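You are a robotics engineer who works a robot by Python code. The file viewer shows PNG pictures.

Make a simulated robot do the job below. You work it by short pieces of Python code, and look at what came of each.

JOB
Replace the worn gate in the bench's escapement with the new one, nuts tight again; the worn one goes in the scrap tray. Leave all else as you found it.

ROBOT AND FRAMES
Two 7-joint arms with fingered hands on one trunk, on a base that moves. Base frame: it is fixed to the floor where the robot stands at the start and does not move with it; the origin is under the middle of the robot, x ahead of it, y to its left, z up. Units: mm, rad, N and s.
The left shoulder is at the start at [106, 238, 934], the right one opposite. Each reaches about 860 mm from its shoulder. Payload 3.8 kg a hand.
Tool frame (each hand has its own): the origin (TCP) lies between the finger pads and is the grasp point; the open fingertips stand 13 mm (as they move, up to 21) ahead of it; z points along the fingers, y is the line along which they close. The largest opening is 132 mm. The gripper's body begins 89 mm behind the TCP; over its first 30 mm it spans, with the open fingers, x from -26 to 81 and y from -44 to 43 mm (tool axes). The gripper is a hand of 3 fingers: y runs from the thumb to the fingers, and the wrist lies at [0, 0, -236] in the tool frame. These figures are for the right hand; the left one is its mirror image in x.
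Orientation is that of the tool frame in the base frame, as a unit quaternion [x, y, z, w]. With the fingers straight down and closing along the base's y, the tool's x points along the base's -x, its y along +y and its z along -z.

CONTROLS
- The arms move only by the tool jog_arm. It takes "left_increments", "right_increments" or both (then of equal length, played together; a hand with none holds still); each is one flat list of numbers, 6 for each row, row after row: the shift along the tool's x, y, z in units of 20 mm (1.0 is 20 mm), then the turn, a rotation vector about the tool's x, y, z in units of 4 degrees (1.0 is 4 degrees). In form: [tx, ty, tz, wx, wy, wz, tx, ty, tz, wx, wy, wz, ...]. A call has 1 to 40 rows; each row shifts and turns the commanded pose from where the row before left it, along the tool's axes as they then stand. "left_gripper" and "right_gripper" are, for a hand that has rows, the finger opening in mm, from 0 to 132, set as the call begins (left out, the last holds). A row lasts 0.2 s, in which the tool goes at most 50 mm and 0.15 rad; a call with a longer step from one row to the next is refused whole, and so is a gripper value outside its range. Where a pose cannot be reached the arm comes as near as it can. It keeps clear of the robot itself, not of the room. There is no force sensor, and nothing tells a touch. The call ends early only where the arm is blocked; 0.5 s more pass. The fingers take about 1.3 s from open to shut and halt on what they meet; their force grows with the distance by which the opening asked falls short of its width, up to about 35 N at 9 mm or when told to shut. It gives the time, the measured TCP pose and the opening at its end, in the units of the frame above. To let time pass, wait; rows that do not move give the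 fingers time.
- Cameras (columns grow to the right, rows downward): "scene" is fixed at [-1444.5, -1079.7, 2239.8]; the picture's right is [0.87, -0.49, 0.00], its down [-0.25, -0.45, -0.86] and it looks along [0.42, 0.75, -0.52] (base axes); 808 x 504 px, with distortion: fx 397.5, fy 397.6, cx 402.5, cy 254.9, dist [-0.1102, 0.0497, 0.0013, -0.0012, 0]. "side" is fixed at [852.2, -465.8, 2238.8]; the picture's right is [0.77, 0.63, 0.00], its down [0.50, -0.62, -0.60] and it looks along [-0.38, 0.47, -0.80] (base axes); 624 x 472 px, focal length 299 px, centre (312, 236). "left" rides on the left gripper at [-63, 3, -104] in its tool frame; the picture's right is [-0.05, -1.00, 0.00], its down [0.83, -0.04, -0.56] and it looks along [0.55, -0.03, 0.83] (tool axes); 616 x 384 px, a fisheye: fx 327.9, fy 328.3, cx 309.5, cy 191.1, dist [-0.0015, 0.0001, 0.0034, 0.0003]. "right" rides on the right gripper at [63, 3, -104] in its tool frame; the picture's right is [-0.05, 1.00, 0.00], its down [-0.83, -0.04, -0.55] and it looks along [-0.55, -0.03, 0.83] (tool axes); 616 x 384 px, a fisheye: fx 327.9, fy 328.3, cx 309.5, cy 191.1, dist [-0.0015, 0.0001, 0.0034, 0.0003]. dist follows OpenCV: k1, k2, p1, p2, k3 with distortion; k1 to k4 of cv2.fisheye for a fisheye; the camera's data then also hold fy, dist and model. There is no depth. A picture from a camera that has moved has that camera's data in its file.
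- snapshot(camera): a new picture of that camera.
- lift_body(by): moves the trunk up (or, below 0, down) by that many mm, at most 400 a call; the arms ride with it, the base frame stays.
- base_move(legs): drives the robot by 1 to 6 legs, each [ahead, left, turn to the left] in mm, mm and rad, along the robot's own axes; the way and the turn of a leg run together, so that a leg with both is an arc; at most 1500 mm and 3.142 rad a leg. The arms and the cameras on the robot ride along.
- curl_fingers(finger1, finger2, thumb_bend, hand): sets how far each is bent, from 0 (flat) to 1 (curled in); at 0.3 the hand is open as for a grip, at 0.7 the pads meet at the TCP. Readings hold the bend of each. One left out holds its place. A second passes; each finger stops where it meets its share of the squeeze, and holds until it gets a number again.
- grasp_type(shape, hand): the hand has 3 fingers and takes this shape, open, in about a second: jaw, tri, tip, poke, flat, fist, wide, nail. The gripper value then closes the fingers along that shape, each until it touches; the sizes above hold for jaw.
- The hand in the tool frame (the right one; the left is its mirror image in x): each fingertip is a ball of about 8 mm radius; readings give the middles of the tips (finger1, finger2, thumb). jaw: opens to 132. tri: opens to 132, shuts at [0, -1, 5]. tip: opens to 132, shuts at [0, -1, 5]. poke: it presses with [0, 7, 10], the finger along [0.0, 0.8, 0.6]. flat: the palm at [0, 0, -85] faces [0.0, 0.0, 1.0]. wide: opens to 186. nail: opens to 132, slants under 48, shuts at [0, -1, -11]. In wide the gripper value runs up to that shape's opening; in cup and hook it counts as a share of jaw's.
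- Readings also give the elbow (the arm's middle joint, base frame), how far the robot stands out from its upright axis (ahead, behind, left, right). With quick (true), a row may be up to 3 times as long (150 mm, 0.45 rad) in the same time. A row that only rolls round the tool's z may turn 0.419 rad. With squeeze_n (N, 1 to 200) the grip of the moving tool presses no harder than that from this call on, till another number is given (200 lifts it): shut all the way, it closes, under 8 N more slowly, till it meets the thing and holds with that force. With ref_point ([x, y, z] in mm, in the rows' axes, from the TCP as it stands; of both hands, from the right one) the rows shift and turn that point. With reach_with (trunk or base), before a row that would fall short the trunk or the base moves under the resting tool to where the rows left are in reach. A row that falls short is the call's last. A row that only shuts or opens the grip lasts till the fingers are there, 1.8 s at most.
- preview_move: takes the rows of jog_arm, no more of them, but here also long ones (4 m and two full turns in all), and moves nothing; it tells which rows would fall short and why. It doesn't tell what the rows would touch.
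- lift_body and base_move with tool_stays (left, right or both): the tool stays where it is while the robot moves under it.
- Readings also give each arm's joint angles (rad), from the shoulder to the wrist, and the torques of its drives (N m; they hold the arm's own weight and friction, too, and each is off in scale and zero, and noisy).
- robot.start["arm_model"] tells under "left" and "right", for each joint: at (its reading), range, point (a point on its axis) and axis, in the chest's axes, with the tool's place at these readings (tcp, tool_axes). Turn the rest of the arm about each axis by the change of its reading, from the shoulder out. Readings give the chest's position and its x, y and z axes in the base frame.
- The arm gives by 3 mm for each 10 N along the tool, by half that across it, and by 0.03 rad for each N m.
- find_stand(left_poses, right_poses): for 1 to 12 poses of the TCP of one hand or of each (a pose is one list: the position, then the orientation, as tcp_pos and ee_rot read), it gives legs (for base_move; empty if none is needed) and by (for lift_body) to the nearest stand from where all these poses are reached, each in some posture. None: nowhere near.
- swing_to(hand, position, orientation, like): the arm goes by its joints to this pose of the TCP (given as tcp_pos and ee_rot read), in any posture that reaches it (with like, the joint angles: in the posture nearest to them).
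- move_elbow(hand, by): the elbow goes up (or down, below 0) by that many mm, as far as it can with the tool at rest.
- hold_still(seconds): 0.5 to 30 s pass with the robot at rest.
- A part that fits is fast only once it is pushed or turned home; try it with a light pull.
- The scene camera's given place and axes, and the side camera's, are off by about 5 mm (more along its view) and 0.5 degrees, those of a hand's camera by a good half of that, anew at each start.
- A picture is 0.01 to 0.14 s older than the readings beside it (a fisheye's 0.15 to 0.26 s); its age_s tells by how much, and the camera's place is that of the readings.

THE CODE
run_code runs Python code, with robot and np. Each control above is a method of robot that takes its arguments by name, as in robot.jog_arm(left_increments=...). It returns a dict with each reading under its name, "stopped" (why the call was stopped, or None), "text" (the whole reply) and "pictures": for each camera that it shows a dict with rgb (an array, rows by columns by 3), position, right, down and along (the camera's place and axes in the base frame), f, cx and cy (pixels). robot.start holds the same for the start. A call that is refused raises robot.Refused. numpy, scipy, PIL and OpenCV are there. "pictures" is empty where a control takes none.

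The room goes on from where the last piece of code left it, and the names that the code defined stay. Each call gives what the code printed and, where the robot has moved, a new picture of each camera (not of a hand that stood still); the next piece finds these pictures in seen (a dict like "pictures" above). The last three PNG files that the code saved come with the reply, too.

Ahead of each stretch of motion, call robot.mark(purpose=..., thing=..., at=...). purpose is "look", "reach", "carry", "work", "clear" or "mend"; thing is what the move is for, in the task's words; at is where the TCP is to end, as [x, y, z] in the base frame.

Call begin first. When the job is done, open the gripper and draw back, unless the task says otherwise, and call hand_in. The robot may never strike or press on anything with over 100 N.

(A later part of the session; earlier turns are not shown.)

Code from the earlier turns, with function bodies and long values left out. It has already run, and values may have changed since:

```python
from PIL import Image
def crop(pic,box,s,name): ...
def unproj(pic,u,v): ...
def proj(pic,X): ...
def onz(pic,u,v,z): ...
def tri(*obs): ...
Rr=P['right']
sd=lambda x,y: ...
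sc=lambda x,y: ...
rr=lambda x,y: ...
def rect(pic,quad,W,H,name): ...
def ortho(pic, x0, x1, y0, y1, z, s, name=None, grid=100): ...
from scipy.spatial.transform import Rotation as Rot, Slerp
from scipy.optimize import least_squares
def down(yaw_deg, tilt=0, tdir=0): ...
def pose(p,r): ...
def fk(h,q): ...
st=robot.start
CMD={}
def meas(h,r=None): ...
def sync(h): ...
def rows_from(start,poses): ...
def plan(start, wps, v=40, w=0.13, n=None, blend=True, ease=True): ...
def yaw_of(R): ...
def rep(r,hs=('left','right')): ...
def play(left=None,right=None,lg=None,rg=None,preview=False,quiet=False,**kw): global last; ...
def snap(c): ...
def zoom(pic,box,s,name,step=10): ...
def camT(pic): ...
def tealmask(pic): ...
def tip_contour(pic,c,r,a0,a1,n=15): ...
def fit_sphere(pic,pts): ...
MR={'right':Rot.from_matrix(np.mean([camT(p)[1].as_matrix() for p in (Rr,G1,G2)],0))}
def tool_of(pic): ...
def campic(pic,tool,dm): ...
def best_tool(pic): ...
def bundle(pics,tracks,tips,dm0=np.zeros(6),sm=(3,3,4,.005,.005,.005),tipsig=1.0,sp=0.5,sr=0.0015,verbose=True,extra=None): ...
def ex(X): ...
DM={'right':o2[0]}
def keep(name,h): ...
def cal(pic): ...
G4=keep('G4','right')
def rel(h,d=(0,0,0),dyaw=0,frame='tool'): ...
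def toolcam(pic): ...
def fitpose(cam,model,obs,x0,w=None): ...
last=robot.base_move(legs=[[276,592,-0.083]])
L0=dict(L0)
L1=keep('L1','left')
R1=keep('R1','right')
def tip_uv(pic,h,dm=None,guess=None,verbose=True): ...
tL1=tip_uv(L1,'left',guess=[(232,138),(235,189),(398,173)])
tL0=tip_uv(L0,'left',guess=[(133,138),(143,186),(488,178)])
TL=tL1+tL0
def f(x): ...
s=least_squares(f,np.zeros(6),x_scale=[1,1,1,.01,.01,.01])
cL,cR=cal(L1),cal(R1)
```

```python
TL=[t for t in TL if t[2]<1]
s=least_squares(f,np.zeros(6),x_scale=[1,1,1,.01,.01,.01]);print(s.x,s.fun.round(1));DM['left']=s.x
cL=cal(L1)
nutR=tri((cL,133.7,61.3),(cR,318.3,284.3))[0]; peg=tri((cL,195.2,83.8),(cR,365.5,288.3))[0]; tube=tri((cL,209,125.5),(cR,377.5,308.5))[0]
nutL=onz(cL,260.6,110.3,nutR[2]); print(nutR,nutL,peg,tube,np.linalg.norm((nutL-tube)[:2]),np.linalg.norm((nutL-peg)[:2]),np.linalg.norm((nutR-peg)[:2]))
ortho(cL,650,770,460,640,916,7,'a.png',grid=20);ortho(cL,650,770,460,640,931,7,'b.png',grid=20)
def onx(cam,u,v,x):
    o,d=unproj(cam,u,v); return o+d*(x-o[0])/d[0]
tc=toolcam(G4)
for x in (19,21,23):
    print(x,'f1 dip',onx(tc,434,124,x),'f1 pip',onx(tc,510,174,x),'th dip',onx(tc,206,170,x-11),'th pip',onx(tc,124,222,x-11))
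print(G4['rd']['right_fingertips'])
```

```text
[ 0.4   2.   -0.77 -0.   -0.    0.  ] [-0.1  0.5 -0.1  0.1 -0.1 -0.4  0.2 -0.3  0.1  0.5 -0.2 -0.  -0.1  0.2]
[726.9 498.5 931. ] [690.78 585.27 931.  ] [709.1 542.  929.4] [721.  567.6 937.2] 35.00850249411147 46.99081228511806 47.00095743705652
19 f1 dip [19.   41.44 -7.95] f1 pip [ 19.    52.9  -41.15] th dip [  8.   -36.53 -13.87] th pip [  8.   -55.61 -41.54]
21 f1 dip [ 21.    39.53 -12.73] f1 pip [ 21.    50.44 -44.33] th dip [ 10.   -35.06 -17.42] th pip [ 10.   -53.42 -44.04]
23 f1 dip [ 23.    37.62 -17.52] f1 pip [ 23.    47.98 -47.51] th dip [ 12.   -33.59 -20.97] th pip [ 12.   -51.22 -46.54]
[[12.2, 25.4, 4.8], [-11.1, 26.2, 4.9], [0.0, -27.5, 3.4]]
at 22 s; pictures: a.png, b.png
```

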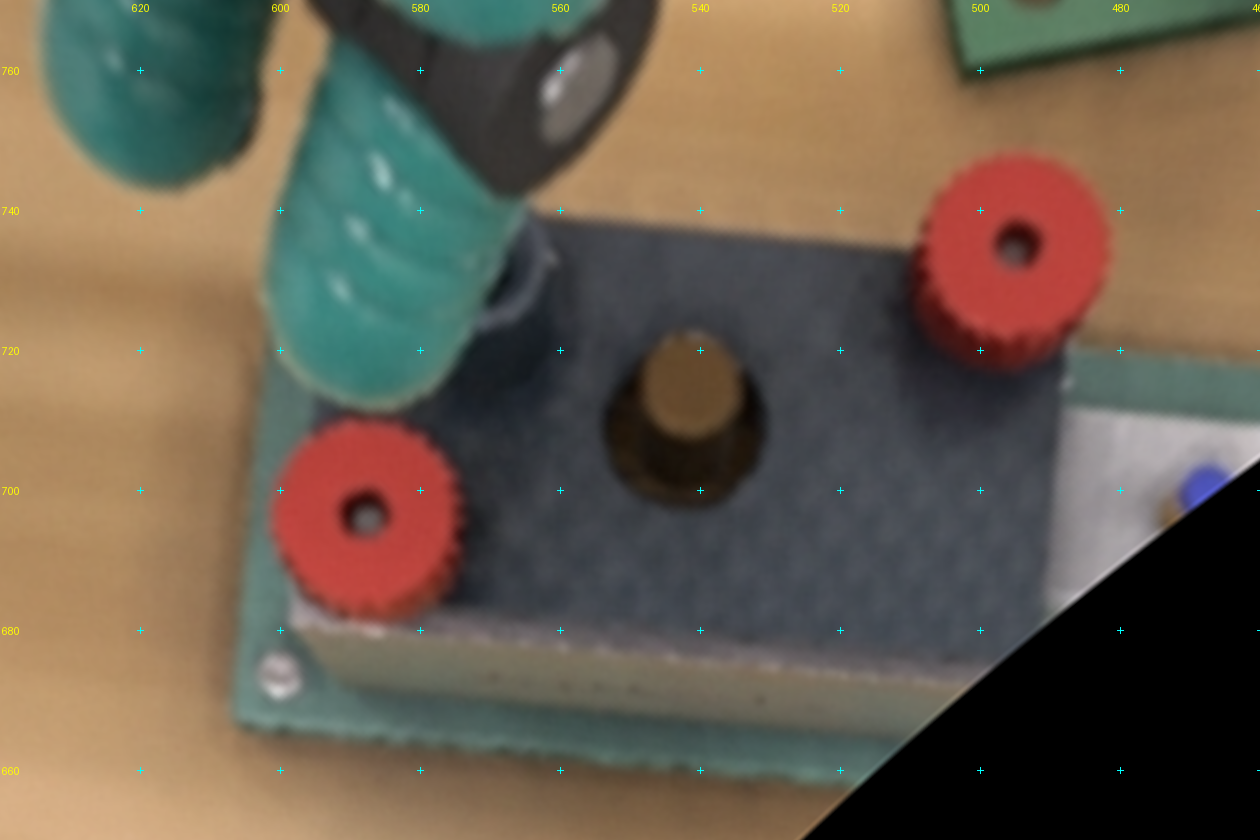

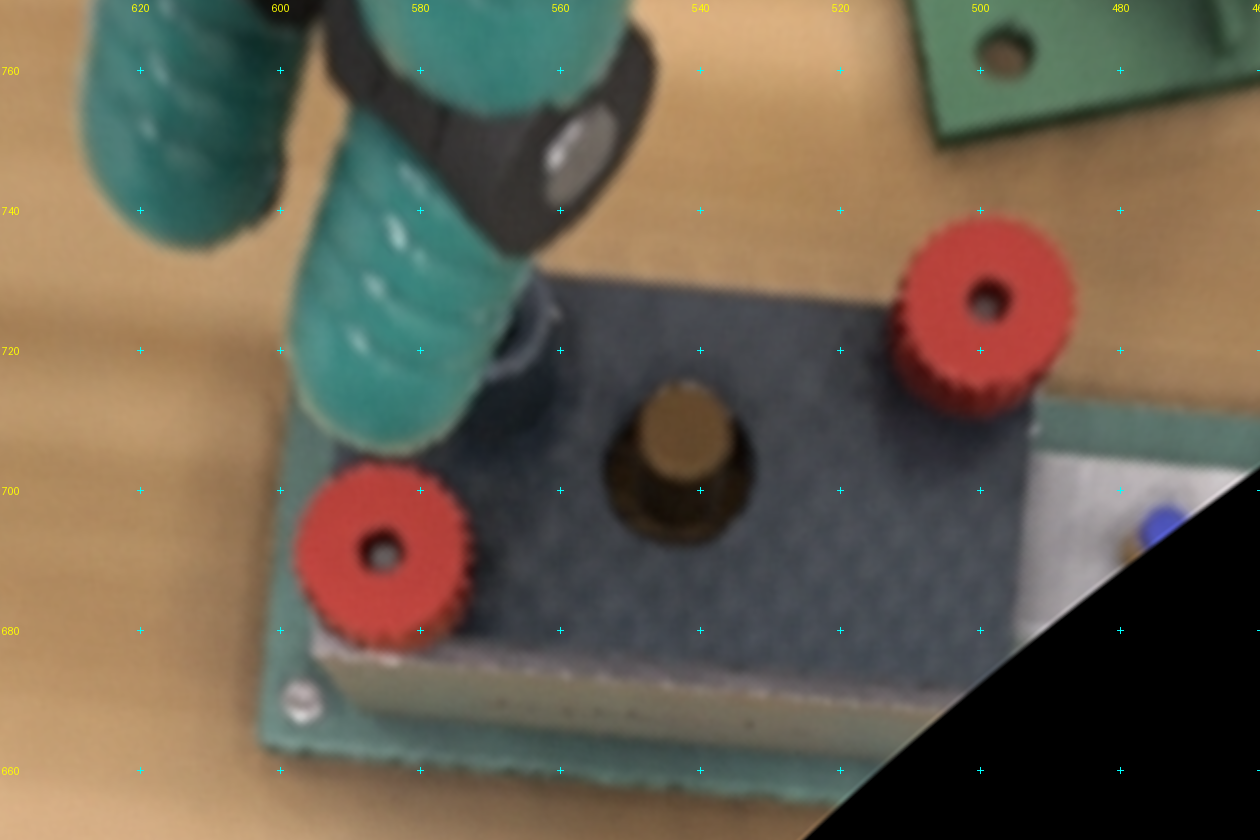

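```python
def over(h,c,z,yaw,off=(0,1.5)):
    R=down(yaw); return (np.array([c[0],c[1],z],float)-R.apply([off[0],off[1],0]),R)
def settle(ps,n=3): return list(ps)+[ps[-1]]*n
robot.mark(purpose="reach",thing="back nut",at=[727,498.5,932.5])
ps=plan(CMD['left'],[over('left',nutR,975,-158),over('left',nutR,955,-160)],v=35)
play(left=ps,preview=True)
r=play(left=settle(ps),lg=32)
L2=keep('L2','left');R2=keep('R2','right')
zoom(L2,(180,40,460,230),4.8,'a.png')
print(proj(cal(L2),[nutR,peg,tube,nutL]))
```

```text
every row is in reach
left fingertips at the last pose, as now bent (base frame): [[726.0, 466.0, 950.0], [748.0, 474.0, 950.0], [714.0, 532.0, 951.0]]
t 23.5 stopped None
left [725.1 500.1 955.7] yaw -160.1 z [ 0.  0. -1.] w 32.4 cmd-meas [ 1.29 -0.19 -0.7 ] [-0.25  0.07  0.08]
   q [1.97, 0.574, -1.175, 1.672, -1.484, 1.695, -2.744] tips [[-11.9, 23.9, 5.0], [11.9, 23.9, 4.6], [0.2, -24.9, 4.6]] elbow [708.4, 793.7, 1155.7] tq [15.64, 4.95, 6.43, -0.71, 0.09, 0.18, -0.11]
[[309.59 147.17]
 [412.47 148.07]
 [446.13 195.42]
 [499.77 152.99]]
at 24 s; pictures: scene, left, side, a.png
```

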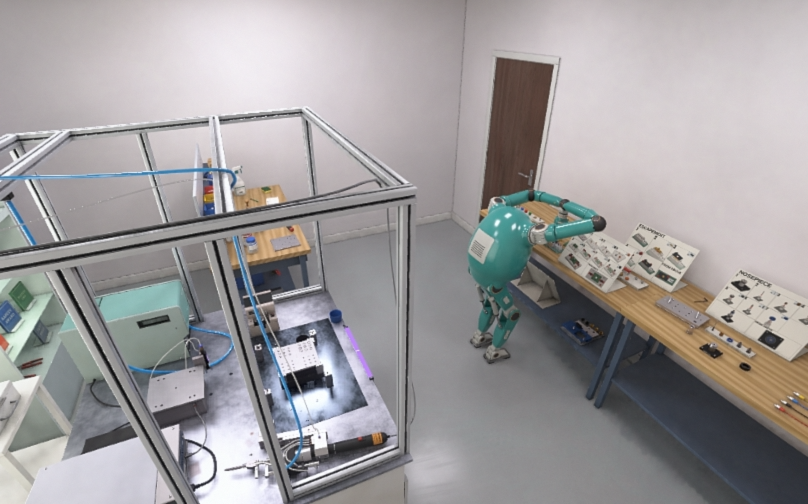

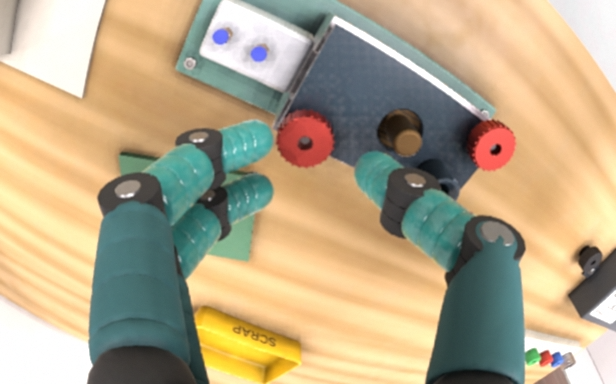

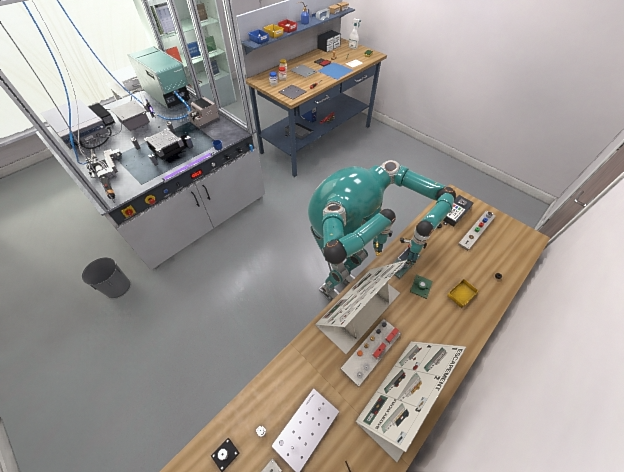

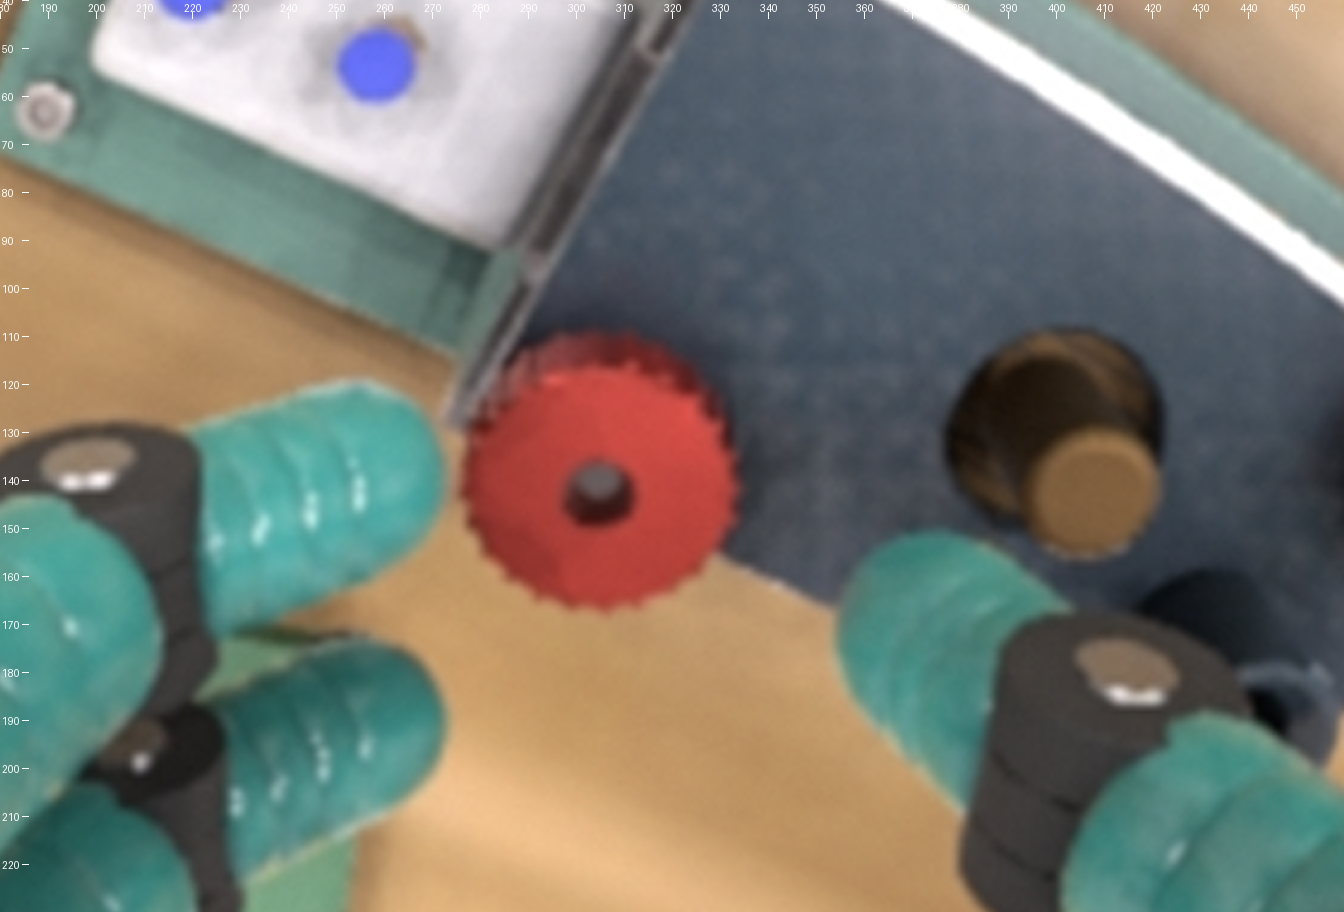

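```python
def bundle2(pics,tracks,tips,tipsig=2.0,sp=0.7,sr=0.002,verbose=True,extra=None,prior=None,px=0.5):
    # pics: dict name->pic ; tracks: name->[(picname,u,v)] ; tips: [(hand,tool xyz,uv)]
    pn=list(pics); tools={n:best_tool(pics[n]) for n in pn}; names=list(tracks)
    X0=[tri(*[(cal(pics[i]),u,v) for i,u,v in tracks[n]])[0] for n in names]
    d0={'left':np.zeros(6),'right':DM['right']}; sm={'left':np.array([4,4,5,.005,.005,.005]),'right':np.array([.8,.8,1,.003,.003,.003])}
    ex_={h:[p for p in pics.values() if p['h']==h] for h in d0}
    def unpack(x):
        dm={'left':x[:6],'right':x[6:12]}; T={n:(tools[n][0]+x[12+6*i:15+6*i],Rot.from_rotvec(x[15+6*i:18+6*i])*tools[n][1]) for i,n in enumerate(pn)}
        return dm,T,x[12+6*len(pn):].reshape(-1,3)
    def res(x):
        dm,T,X=unpack(x); cs={n:campic(pics[n],T[n],dm[pics[n]['h']]) for n in pn}; r=[(dm[h]-d0[h])/sm[h] for h in d0]
        r.append((x[12:12+6*len(pn)].reshape(-1,6)/np.array([sp]*3+[sr]*3)).ravel())
        for n,Xn in zip(names,X):
            for i,u,v in tracks[n]: r.append((proj(cs[i],Xn)[0]-[u,v])/px)
        tcs={h:campic(ex_[h][0],(np.zeros(3),Rot.identity()),dm[h]) for h in d0 if ex_[h]}
        for h,t,uv in tips: r.append((proj(tcs[h],t)[0]-uv)/tipsig)
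        if extra: r.append(extra(dict(zip(names,X))))
        return np.concatenate(r)
    x0=np.concatenate([DM['left'],DM['right'],np.zeros(6*len(pn)),np.ravel(X0)])
    s=least_squares(res,x0,x_scale='jac'); dm,T,X=unpack(s.x)
    cs={n:campic(pics[n],T[n],dm[pics[n]['h']]) for n in pn}
    if verbose:
        print('cost %.1f n %d'%(2*s.cost,len(s.fun)-len(x0)),{h:(dm[h][:3],np.degrees(dm[h][3:])) for h in dm})
        for n,Xn in zip(names,X): print(' ',n,Xn,'err',max(np.abs(proj(cs[i],Xn)[0]-[u,v]).max() for i,u,v in tracks[n]).round(1))
        for n in pn: print(' pose',n,T[n][0]-tools[n][0],np.degrees((T[n][1]*tools[n][1].inv()).as_rotvec()))
    return dm,cs,dict(zip(names,X)),T
zoom(L2,(420,90,540,210),8,'a.png')
zoom(L2,(100,0,350,180),5,'b.png')
tL2=tip_uv(L2,'left',guess=[(253,138),(255,190),(374,172)])
```

```text
0 [254.57 139.62] r 18.2 sd 0.25 pred [251.76 138.3 ]
1 [255.35 190.84] r 17.6 sd 0.18 pred [253.89 192.35]
2 [370.15 170.43] r 16.7 sd 1.18 pred [377.74 172.94]
at 24 s; pictures: a.png, b.png
```

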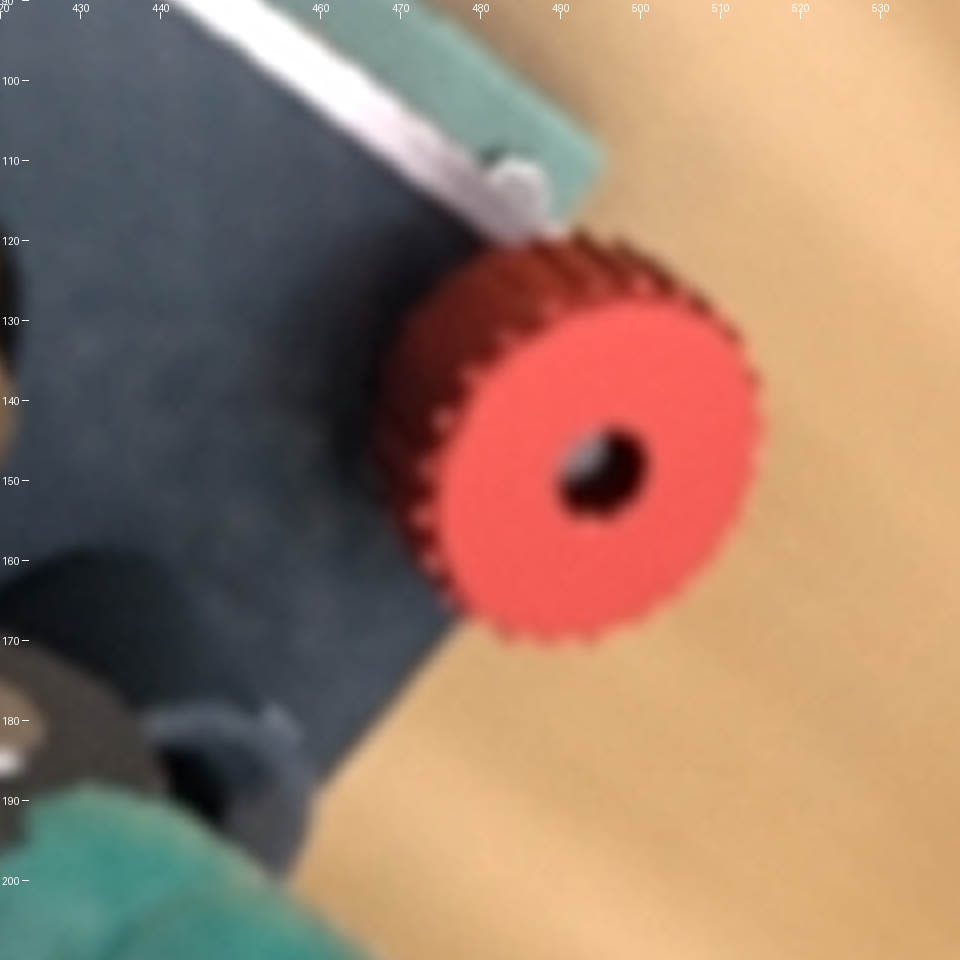

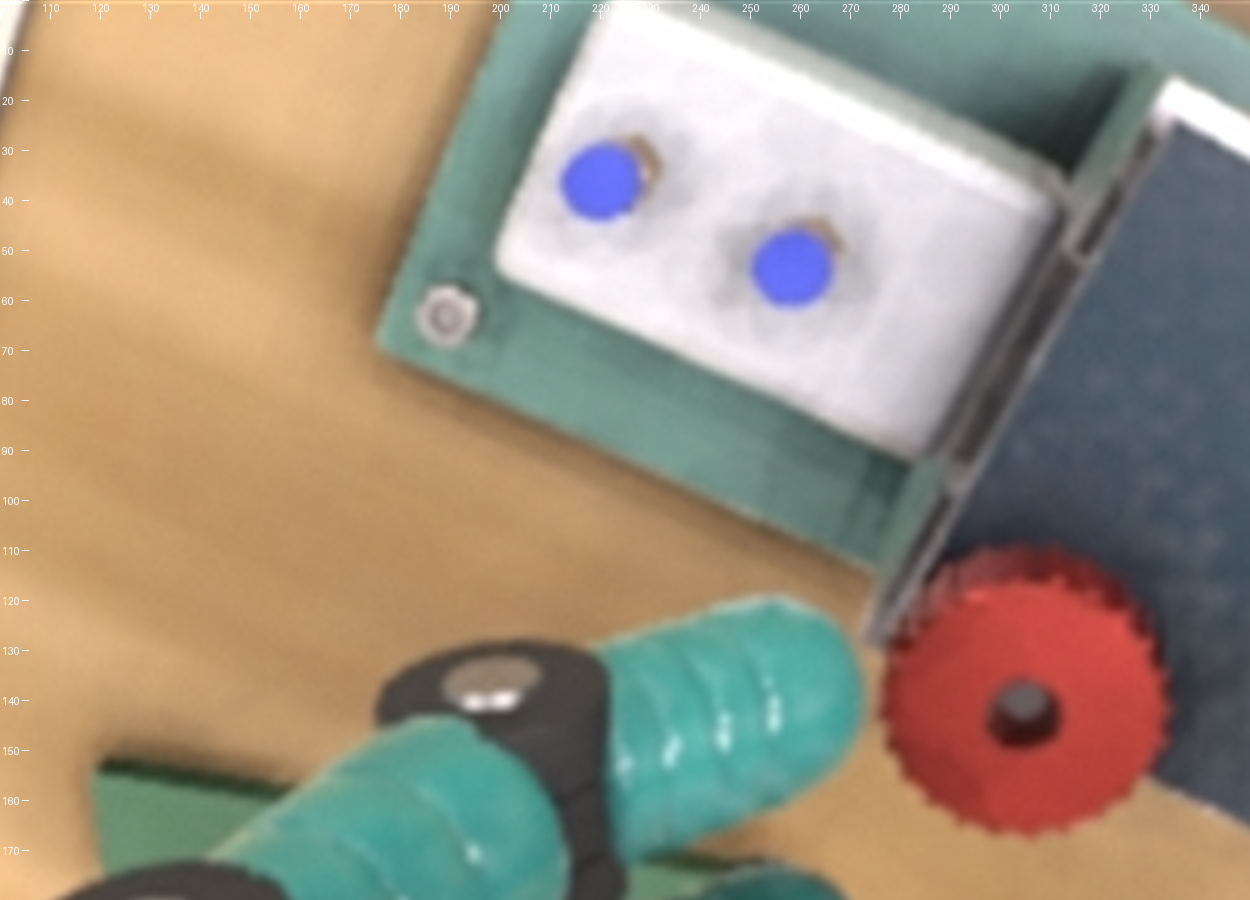

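```python
PICS={'L1':L1,'R1':R1,'L2':L2}
TR={'nutR':[('L1',133.7,61.3),('R1',318.3,284.3),('L2',304.8,142.5)],'nutL':[('L1',260.6,110.4),('L2',495.2,149)],
'peg':[('L1',195.2,83.8),('R1',365.5,288.3),('L2',407.7,142.5)],'chole':[('L1',201.7,78.3),('R1',363.7,278.5),('L2',399.8,130.3)],
'tube':[('R1',377.5,308.5),('L2',441.5,191.5)],'gcorner':[('L1',124,92.3),('R1',281,267.8),('L2',118,154.3)],'ghole':[('L1',106.5,96.5),('R1',265.3,273.2)],
'b1':[('R1',285.8,228.5),('L2',220.2,36.3)],'b2':[('R1',303.3,239),('L2',258.3,53.8)],'basecorner':[('L1',310.3,102),('L2',496,109.5)],'ccorner':[('R1',344.5,236.5),('L2',335,24)]}
TIPL=[('left',t,c) for t,c,s_ in TL+tL2 if s_<1]
ex2=lambda X:np.array([(X['nutR'][2]-X['nutL'][2])/0.2,(X['b1'][2]-X['b2'][2])/0.2,(X['chole'][2]-X['ccorner'][2])/0.5])
dm,cs,X,T=bundle2(PICS,TR,TIPL,extra=ex2)
```

```text
cost 17756.3 n 34 {'left': (array([12.83,  4.45, -2.13]), array([ 6.56,  1.06, -2.27])), 'right': (array([ -4.33,   1.7 , -10.45]), array([-1.09, -0.47,  1.44]))}
  nutR [707.82 494.1  967.55] err 18.5
  nutL [680.25 551.53 965.34] err 8.2
  peg [693.24 519.9  970.72] err 2.4
  chole [693.3  521.49 955.97] err 5.3
  tube [697.83 530.5  981.76] err 6.5
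  gcorner [748.83 449.09 940.34] err 25.0
  ghole [769.37 460.66 924.43] err 0.6
  b1 [697.67 455.48 925.08] err 10.0
  b2 [697.79 472.01 925.34] err 8.4
  basecorner [663.27 577.41 913.21] err 1.6
  ccorner [675.1  490.07 948.74] err 8.3
 pose L1 [  0.74 -15.09   8.84] [-2.24 -0.67 -2.51]
 pose R1 [-0.17  2.47  3.67] [ 0.24 -0.05 -0.71]
 pose L2 [ -0.57  12.62 -12.51] [1.84 0.65 2.97]
at 24 s; pictures: none, as the robot has not moved
```

```python
TR['gcorner']=TR['gcorner'][:2]
dm,cs,X,T=bundle2(PICS,TR,TIPL,extra=ex2)
p,R=T['L2'];print('nut in tool',R.inv().apply(X['nutR']-p))
for z in (X['nutR'][2],):
    print(np.linalg.norm(onz(cs['L2'],276.3,141,z)-onz(cs['L2'],333.8,142,z)))
```

```text
cost 17.3 n 32 {'left': (array([ 0.3 ,  2.24, -1.79]), array([0.11, 0.04, 0.27])), 'right': (array([-2.15, -1.23, -2.37]), array([-0.2 , -0.26, -0.15]))}
  nutR [726.81 496.99 929.43] err 0.2
  nutL [690.95 584.76 929.43] err 0.2
  peg [708.86 540.85 927.62] err 0.3
  chole [708.81 540.64 913.85] err 0.6
  tube [722.53 568.53 933.4 ] err 0.1
  gcorner [791.54 488.63 863.7 ] err 0.3
  ghole [806.53 476.4  867.26] err 0.1
  b1 [699.35 443.46 909.65] err 0.1
  b2 [701.35 463.16 909.64] err 0.1
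  basecorner [676.27 617.73 867.47] err 0.0
  ccorner [675.18 489.62 913.85] err 0.1
 pose L1 [-0.21 -0.59 -0.09] [-0.02  0.03 -0.02]
 pose R1 [-0.19 -0.32 -0.29] [-0.04  0.02 -0.01]
 pose L2 [0.4  0.91 0.39] [ 0.02 -0.01 -0.01]
nut in tool [-1.08  4.01 26.19]
25.481122851303052
at 24 s; pictures: none, as the robot has not moved
```

```python
DM=dict(dm)
nutR,nutL,peg,tube=X['nutR'],X['nutL'],X['peg'],X['tube']
tgt=rel('left',(-1.0,2.4,25.0))
ps=plan(CMD['left'],[rel('left',(-1.0,2.4,10)),tgt],v=12)
r=play(left=settle(ps))
L3=keep('L3','left');R3=keep('R3','right')
zoom(L3,(200,80,420,240),6,'a.png')
zoom(R3,(260,200,430,330),7,'b.png')
print(proj(toolcam(L3),[0,1.5,1]))
```

```text
t 25.0 stopped None
left [725.  498.3 930.1] yaw -160.0 z [ 0.  0. -1.] w 32.5 cmd-meas [ 1.27 -0.99 -0.1 ] [-0.25  0.07 -0.04]
   q [1.934, 0.559, -1.203, 1.679, -1.525, 1.662, -2.74] tips [[-11.9, 23.9, 5.0], [11.9, 23.9, 4.6], [0.2, -24.9, 4.6]] elbow [711.8, 793.6, 1138.4] tq [15.76, 4.95, 6.49, -0.79, 0.13, 0.18, -0.18]
[[310.76 173.49]]
at 25 s; pictures: scene, left, side, a.png, b.png
```

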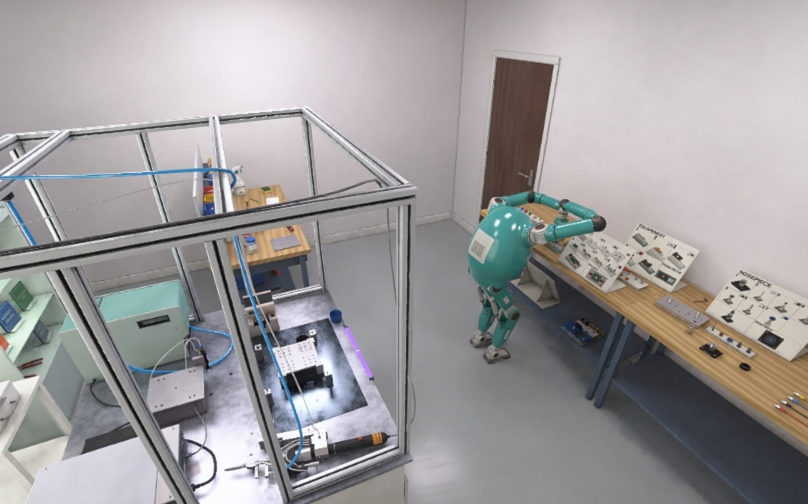

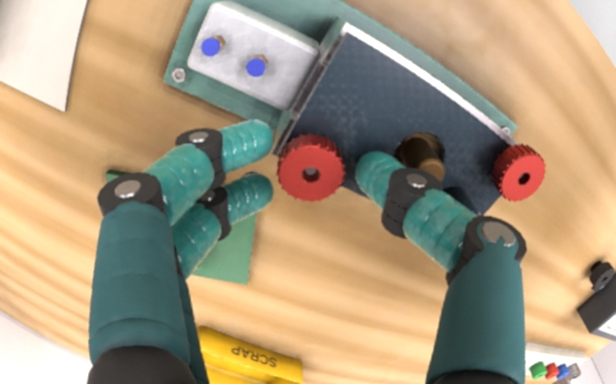

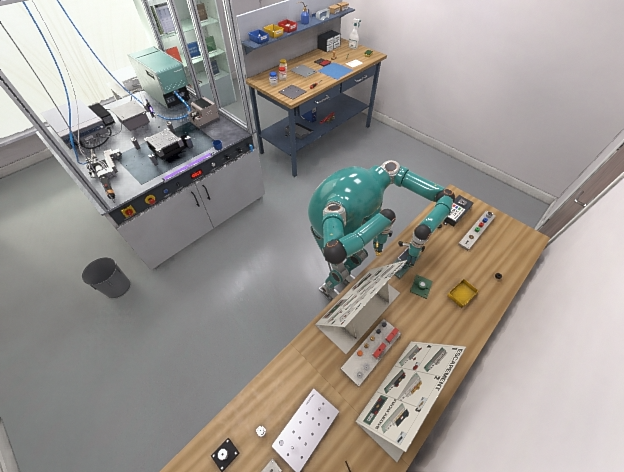

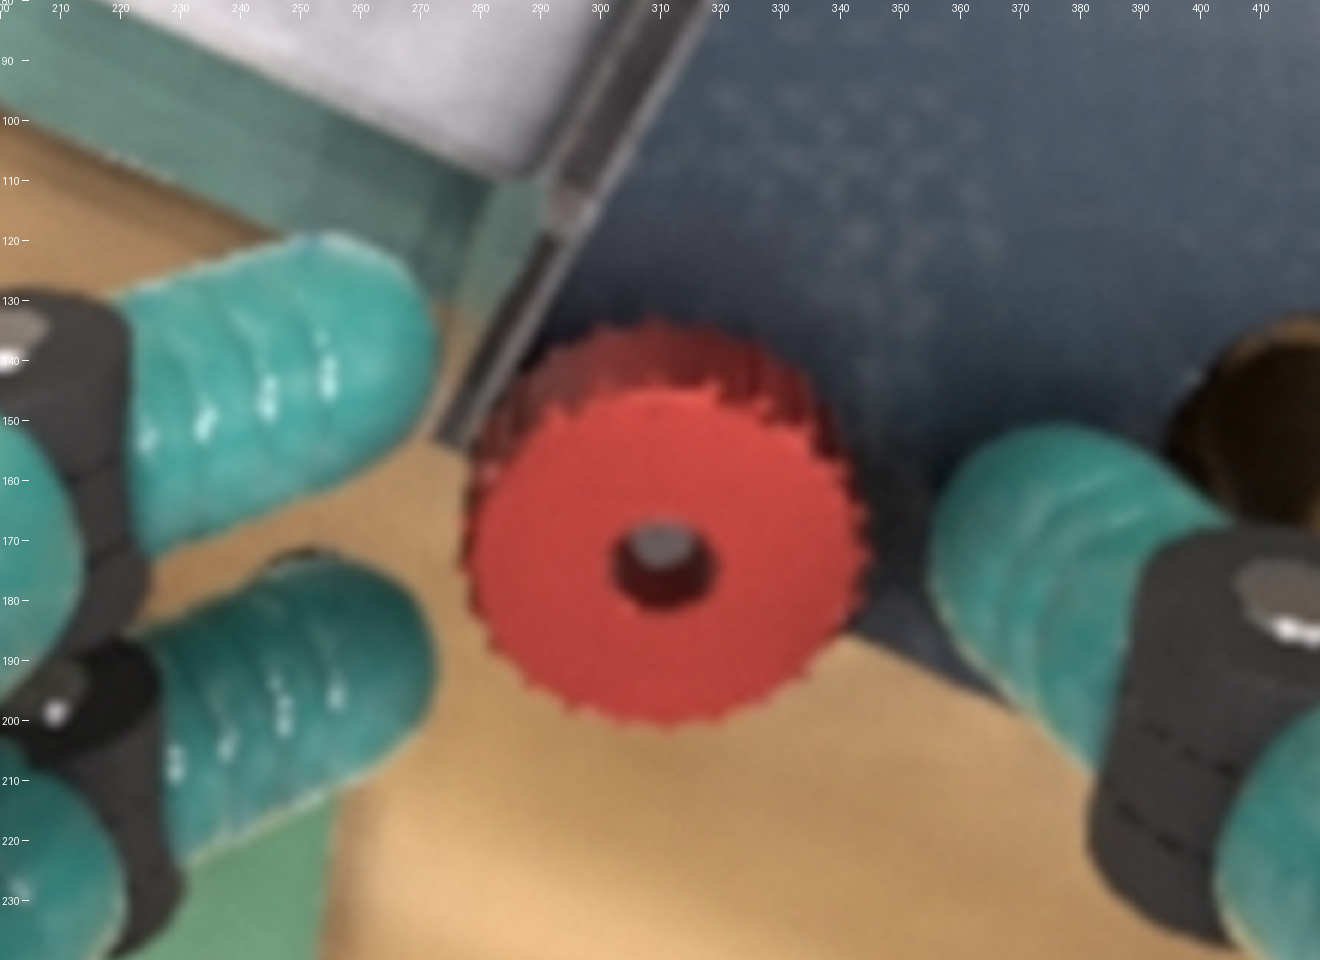

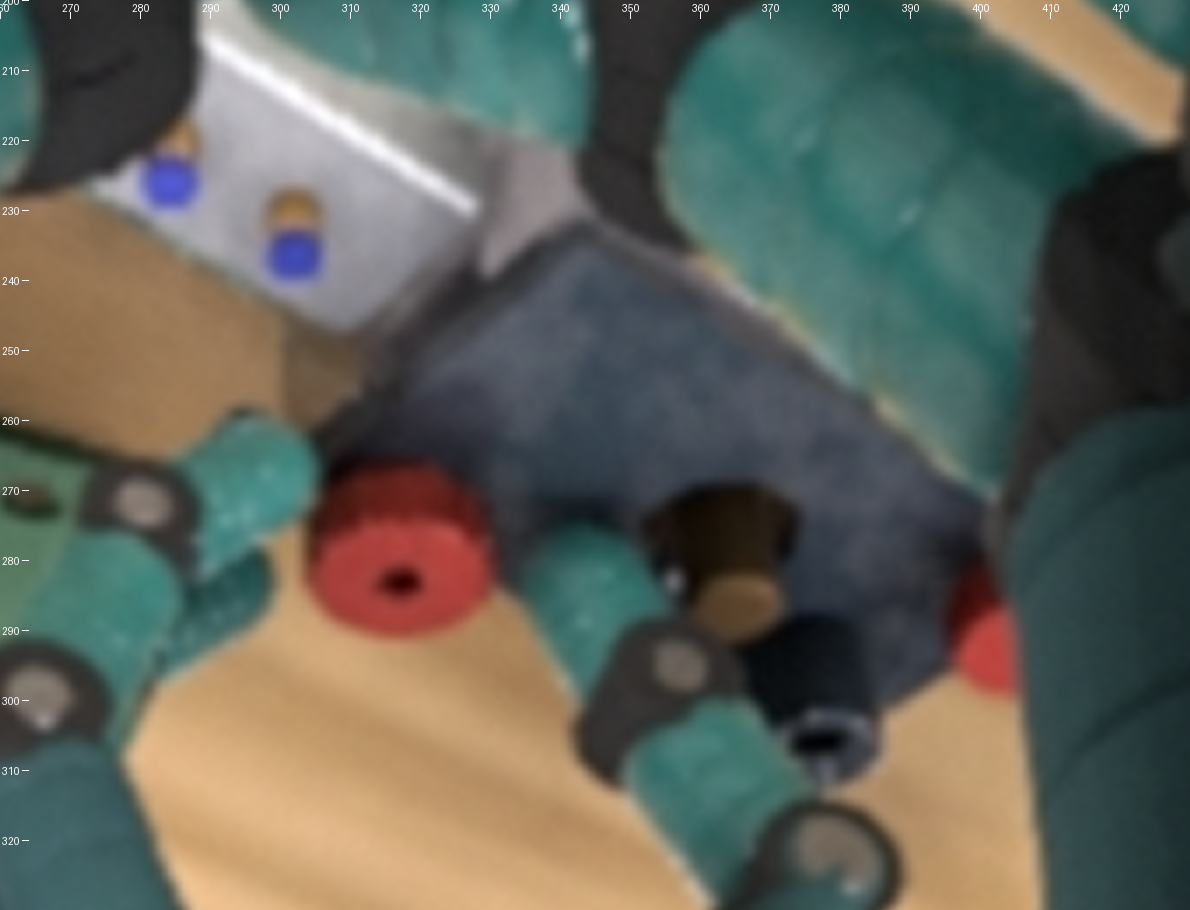

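```python
robot.mark(purpose="work",thing="back nut",at=[float(v) for v in CMD['left'][0]])
r=play(left=[CMD['left']],lg=0)
L4=keep('L4','left')
OFF=np.array([0,1.5,0])
def turn(h,deg,step=8.0,dz=0,start=None,off=None,ease=True):
    p,R=start or CMD[h]; off=OFF if off is None else np.array(off,float); c=p+R.apply(off)
    n=int(np.ceil(abs(deg)/step+(0.8 if ease else 0))); w=np.ones(n)
    if ease and n>2: w[0]=0.6;w[-1]=0.6
    u=np.cumsum(w)/w.sum(); out=[]
    for f_ in u:
        Q=Rot.from_euler('z',deg*f_,degrees=True)*R; out.append((c+[0,0,dz*f_]-Q.apply(off),Q))
    return out
r=play(left=settle(turn('left',90,dz=0.3),2))
L5=keep('L5','left');R5=keep('R5','right')
def side_by_side(items,name):
    ims=[zoom(p,b,s,None) for p,b,s in items]; W=sum(i.width for i in ims);H=max(i.height for i in ims)
    I=Image.new('RGB',(W,H));x=0
    for i in ims: I.paste(i,(x,0));x+=i.width
    I.save(name)
side_by_side([(L4,(240,110,380,220),5),(L5,(240,110,380,220),5)],'a.png')
zoom(R5,(260,230,400,330),8,'b.png')
```

```text
t 26.4 stopped None
left [726.1 499.  929.1] yaw -160.1 z [ 0.  0. -1.] w 18.3 cmd-meas [ 0.17 -1.69  0.9 ] [-0.25  0.07  0.08]
   q [1.932, 0.562, -1.203, 1.681, -1.527, 1.662, -2.742] tips [[-11.4, 15.9, 3.8], [11.8, 15.1, 4.8], [0.0, -15.9, 3.9]] elbow [715.1, 796.2, 1138.1] tq [16.3, 4.21, 7.56, -0.53, 0.04, -0.52, -0.15]
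t 29.5 stopped None
left [724.3 496.3 929.5] yaw -70.0 z [ 0.    0.01 -1.  ] w 18.5 cmd-meas [ 1.07 -0.91  0.8 ] [-0.28  0.2   0.05]
   q [1.963, 0.565, -1.241, 1.682, -1.501, 1.627, -1.166] tips [[-11.4, 15.9, 3.8], [11.8, 15.1, 4.8], [0.0, -15.9, 3.9]] elbow [711.5, 795.2, 1149.8] tq [16.66, 4.68, 6.95, -2.44, -0.88, -0.43, -0.12]
at 30 s; pictures: scene, left, side, a.png, b.png
```

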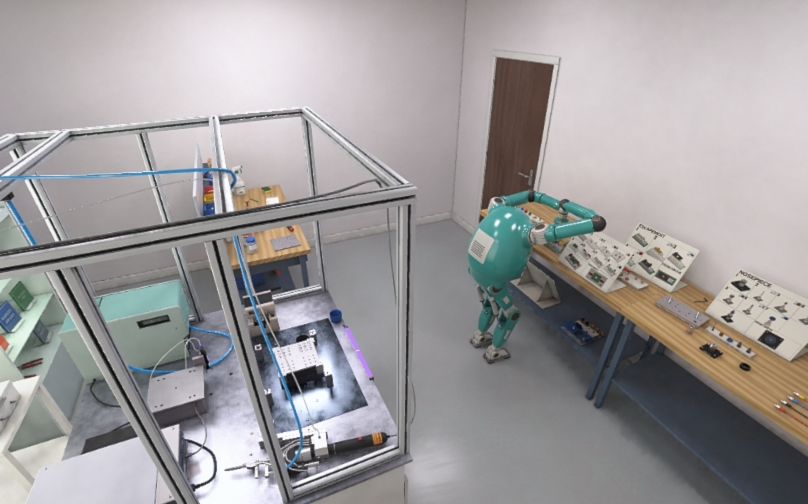

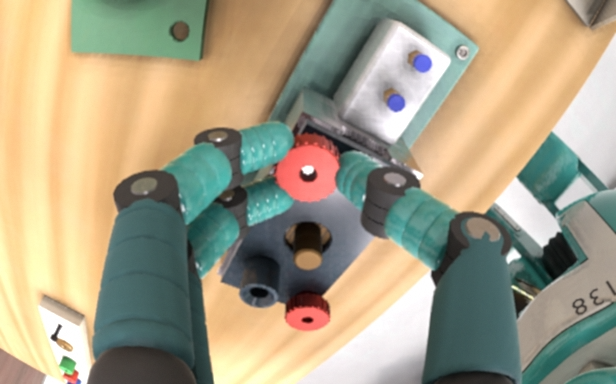

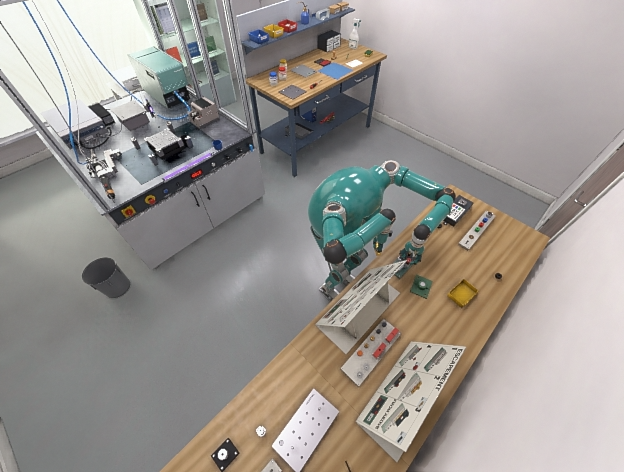

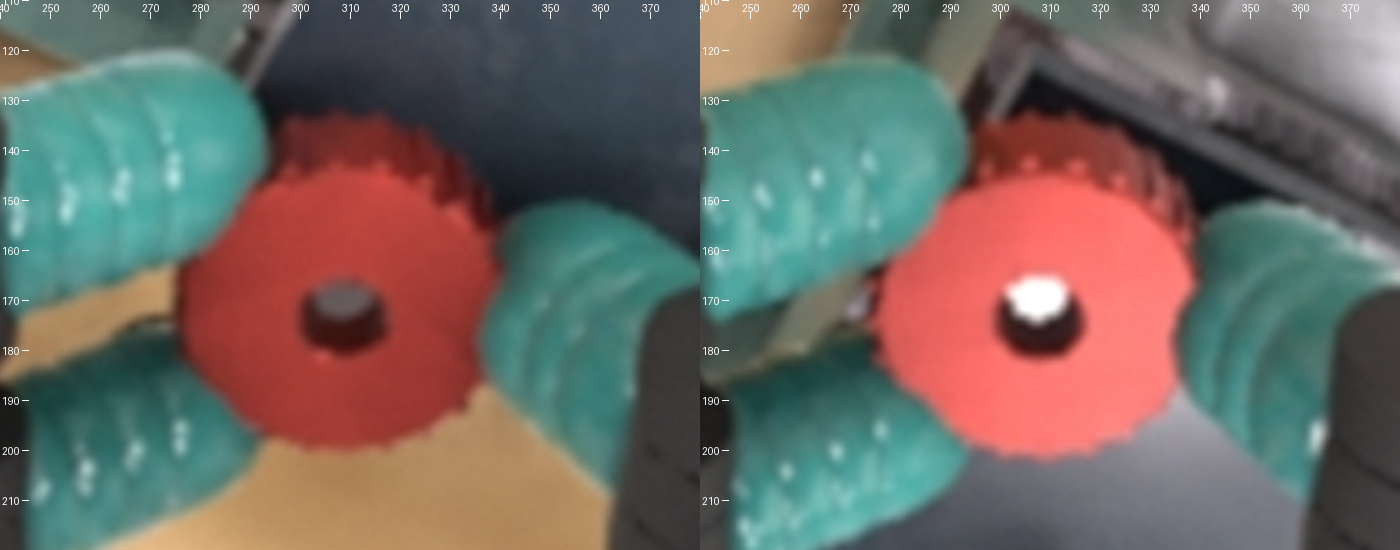

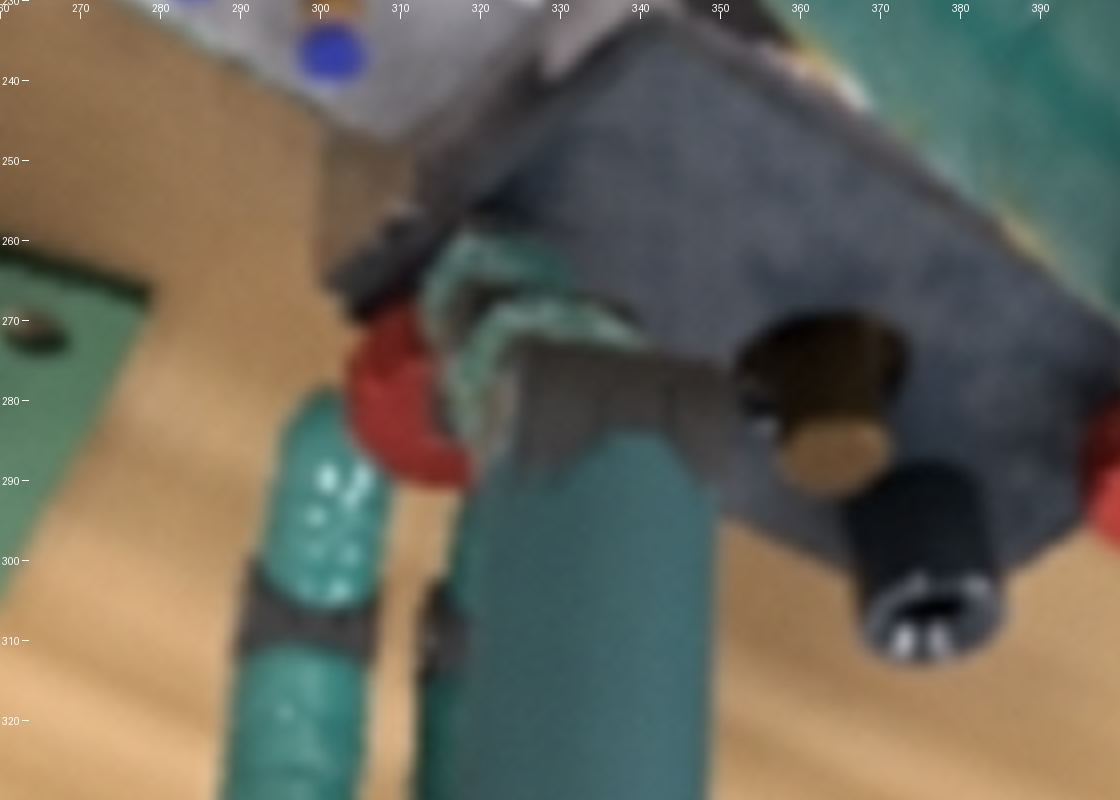

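```python
OFF=np.array([0,2.2,0])
def roll(h,deg,step=20.,off=None,grip=None,hold=0,quiet=False,**kw):
    global last
    off=OFF if off is None else np.array(off,float)
    ps=turn(h,deg,step=step,off=off); prev=CMD[h][1]; rows=[]
    for p,Q in ps:
        rows+=[0,0,0,0,0,float((prev.inv()*Q).as_rotvec()[2]/np.radians(4))]; prev=Q
    rows+=[0]*6*hold
    a={h+'_increments':rows}
    if grip is not None:a[h+'_gripper']=grip
    r=robot.jog_arm(ref_point=[float(v) for v in off],**a,**kw); last=r; CMD[h]=ps[-1]
    if r['stopped']: print(r['text'])
    if not quiet: rep(r,[h])
    return r
r=roll('left',230,hold=3)
L6=keep('L6','left');R6=keep('R6','right')
side_by_side([(L4,(240,110,380,220),5),(L6,(240,110,380,220),5)],'a.png')
side_by_side([(R3,(280,240,360,310),8),(R6,(280,240,360,310),8)],'b.png')
```

```text
t 32.8 stopped None
left [728.7 499.2 930.1] yaw 160.2 z [ 0.  0. -1.] w 18.8 cmd-meas [-0.51 -0.99  0.2 ] [-0.23  0.04 -0.19]
   q [2.07, 0.602, -1.372, 1.677, -1.407, 1.517, 2.826] tips [[-11.4, 15.9, 3.8], [11.8, 15.1, 4.8], [0.0, -15.9, 3.9]] elbow [709.6, 795.3, 1179.6] tq [16.62, 4.18, 7.72, -1.66, 0.09, -0.46, -0.15]
at 33 s; pictures: scene, left, side, a.png, b.png
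```

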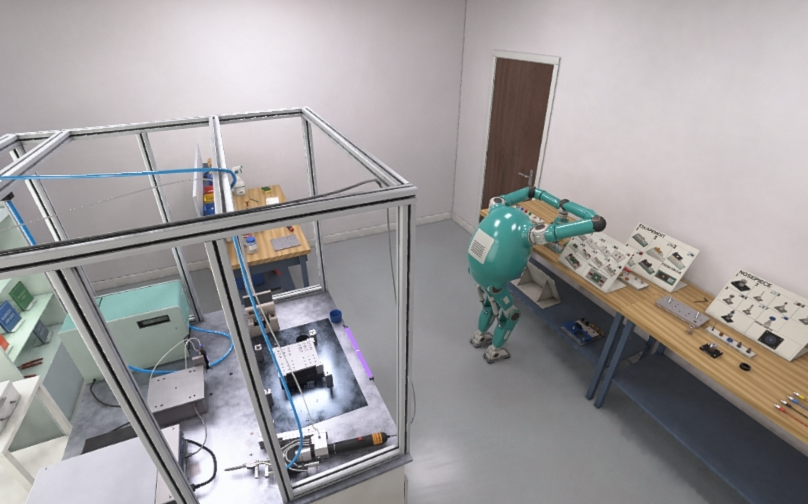

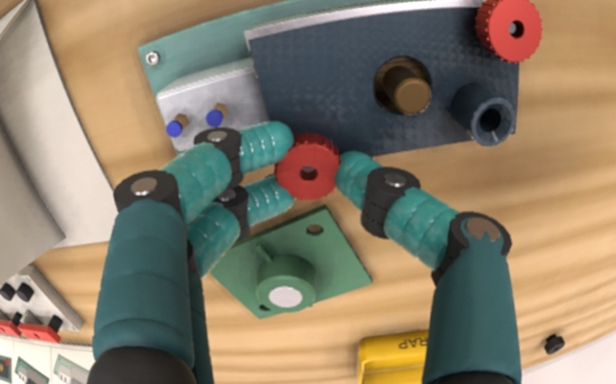

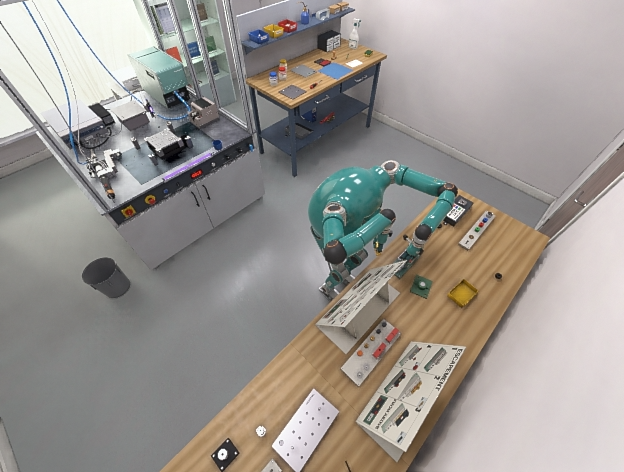

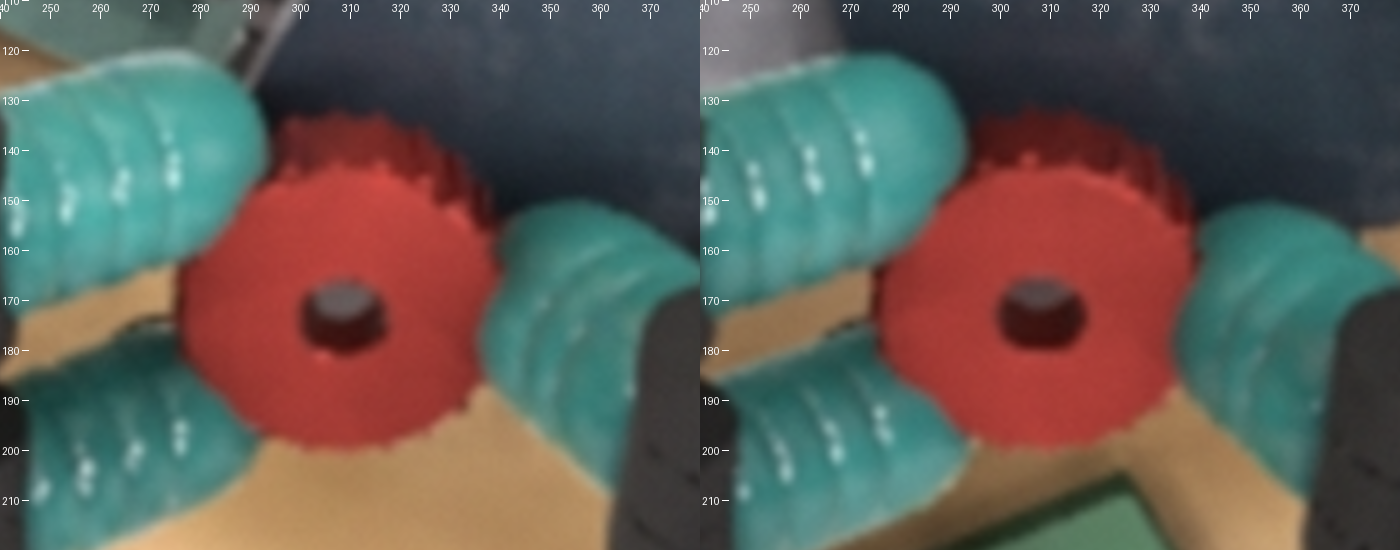

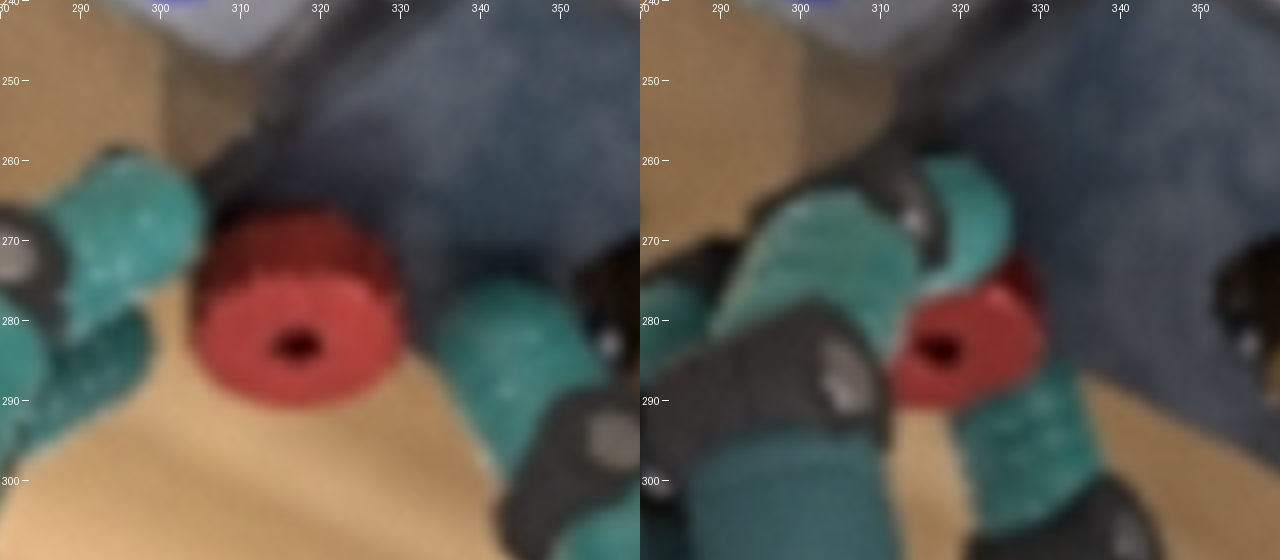

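```python
r=play(left=settle([rel('left',(0,0,-3))],2))
L7=keep('L7','left')
side_by_side([(L6,(240,110,380,220),5),(L7,(240,110,380,220),5)],'a.png')
```

```text
t 33.6 stopped None
left [728.7 499.2 930.6] yaw 159.7 z [ 0.  0. -1.] w 18.4 cmd-meas [-0.51 -0.99  2.7 ] [-0.23  0.04  0.28]
   q [2.072, 0.602, -1.37, 1.679, -1.407, 1.518, 2.826] tips [[-11.4, 15.9, 3.8], [11.8, 15.1, 4.8], [0.0, -15.9, 3.9]] elbow [709.6, 795.3, 1179.6] tq [18.52, 4.99, 9.37, -1.63, 0.19, -0.4, -0.14]
at 34 s; pictures: scene, side, a.png
```

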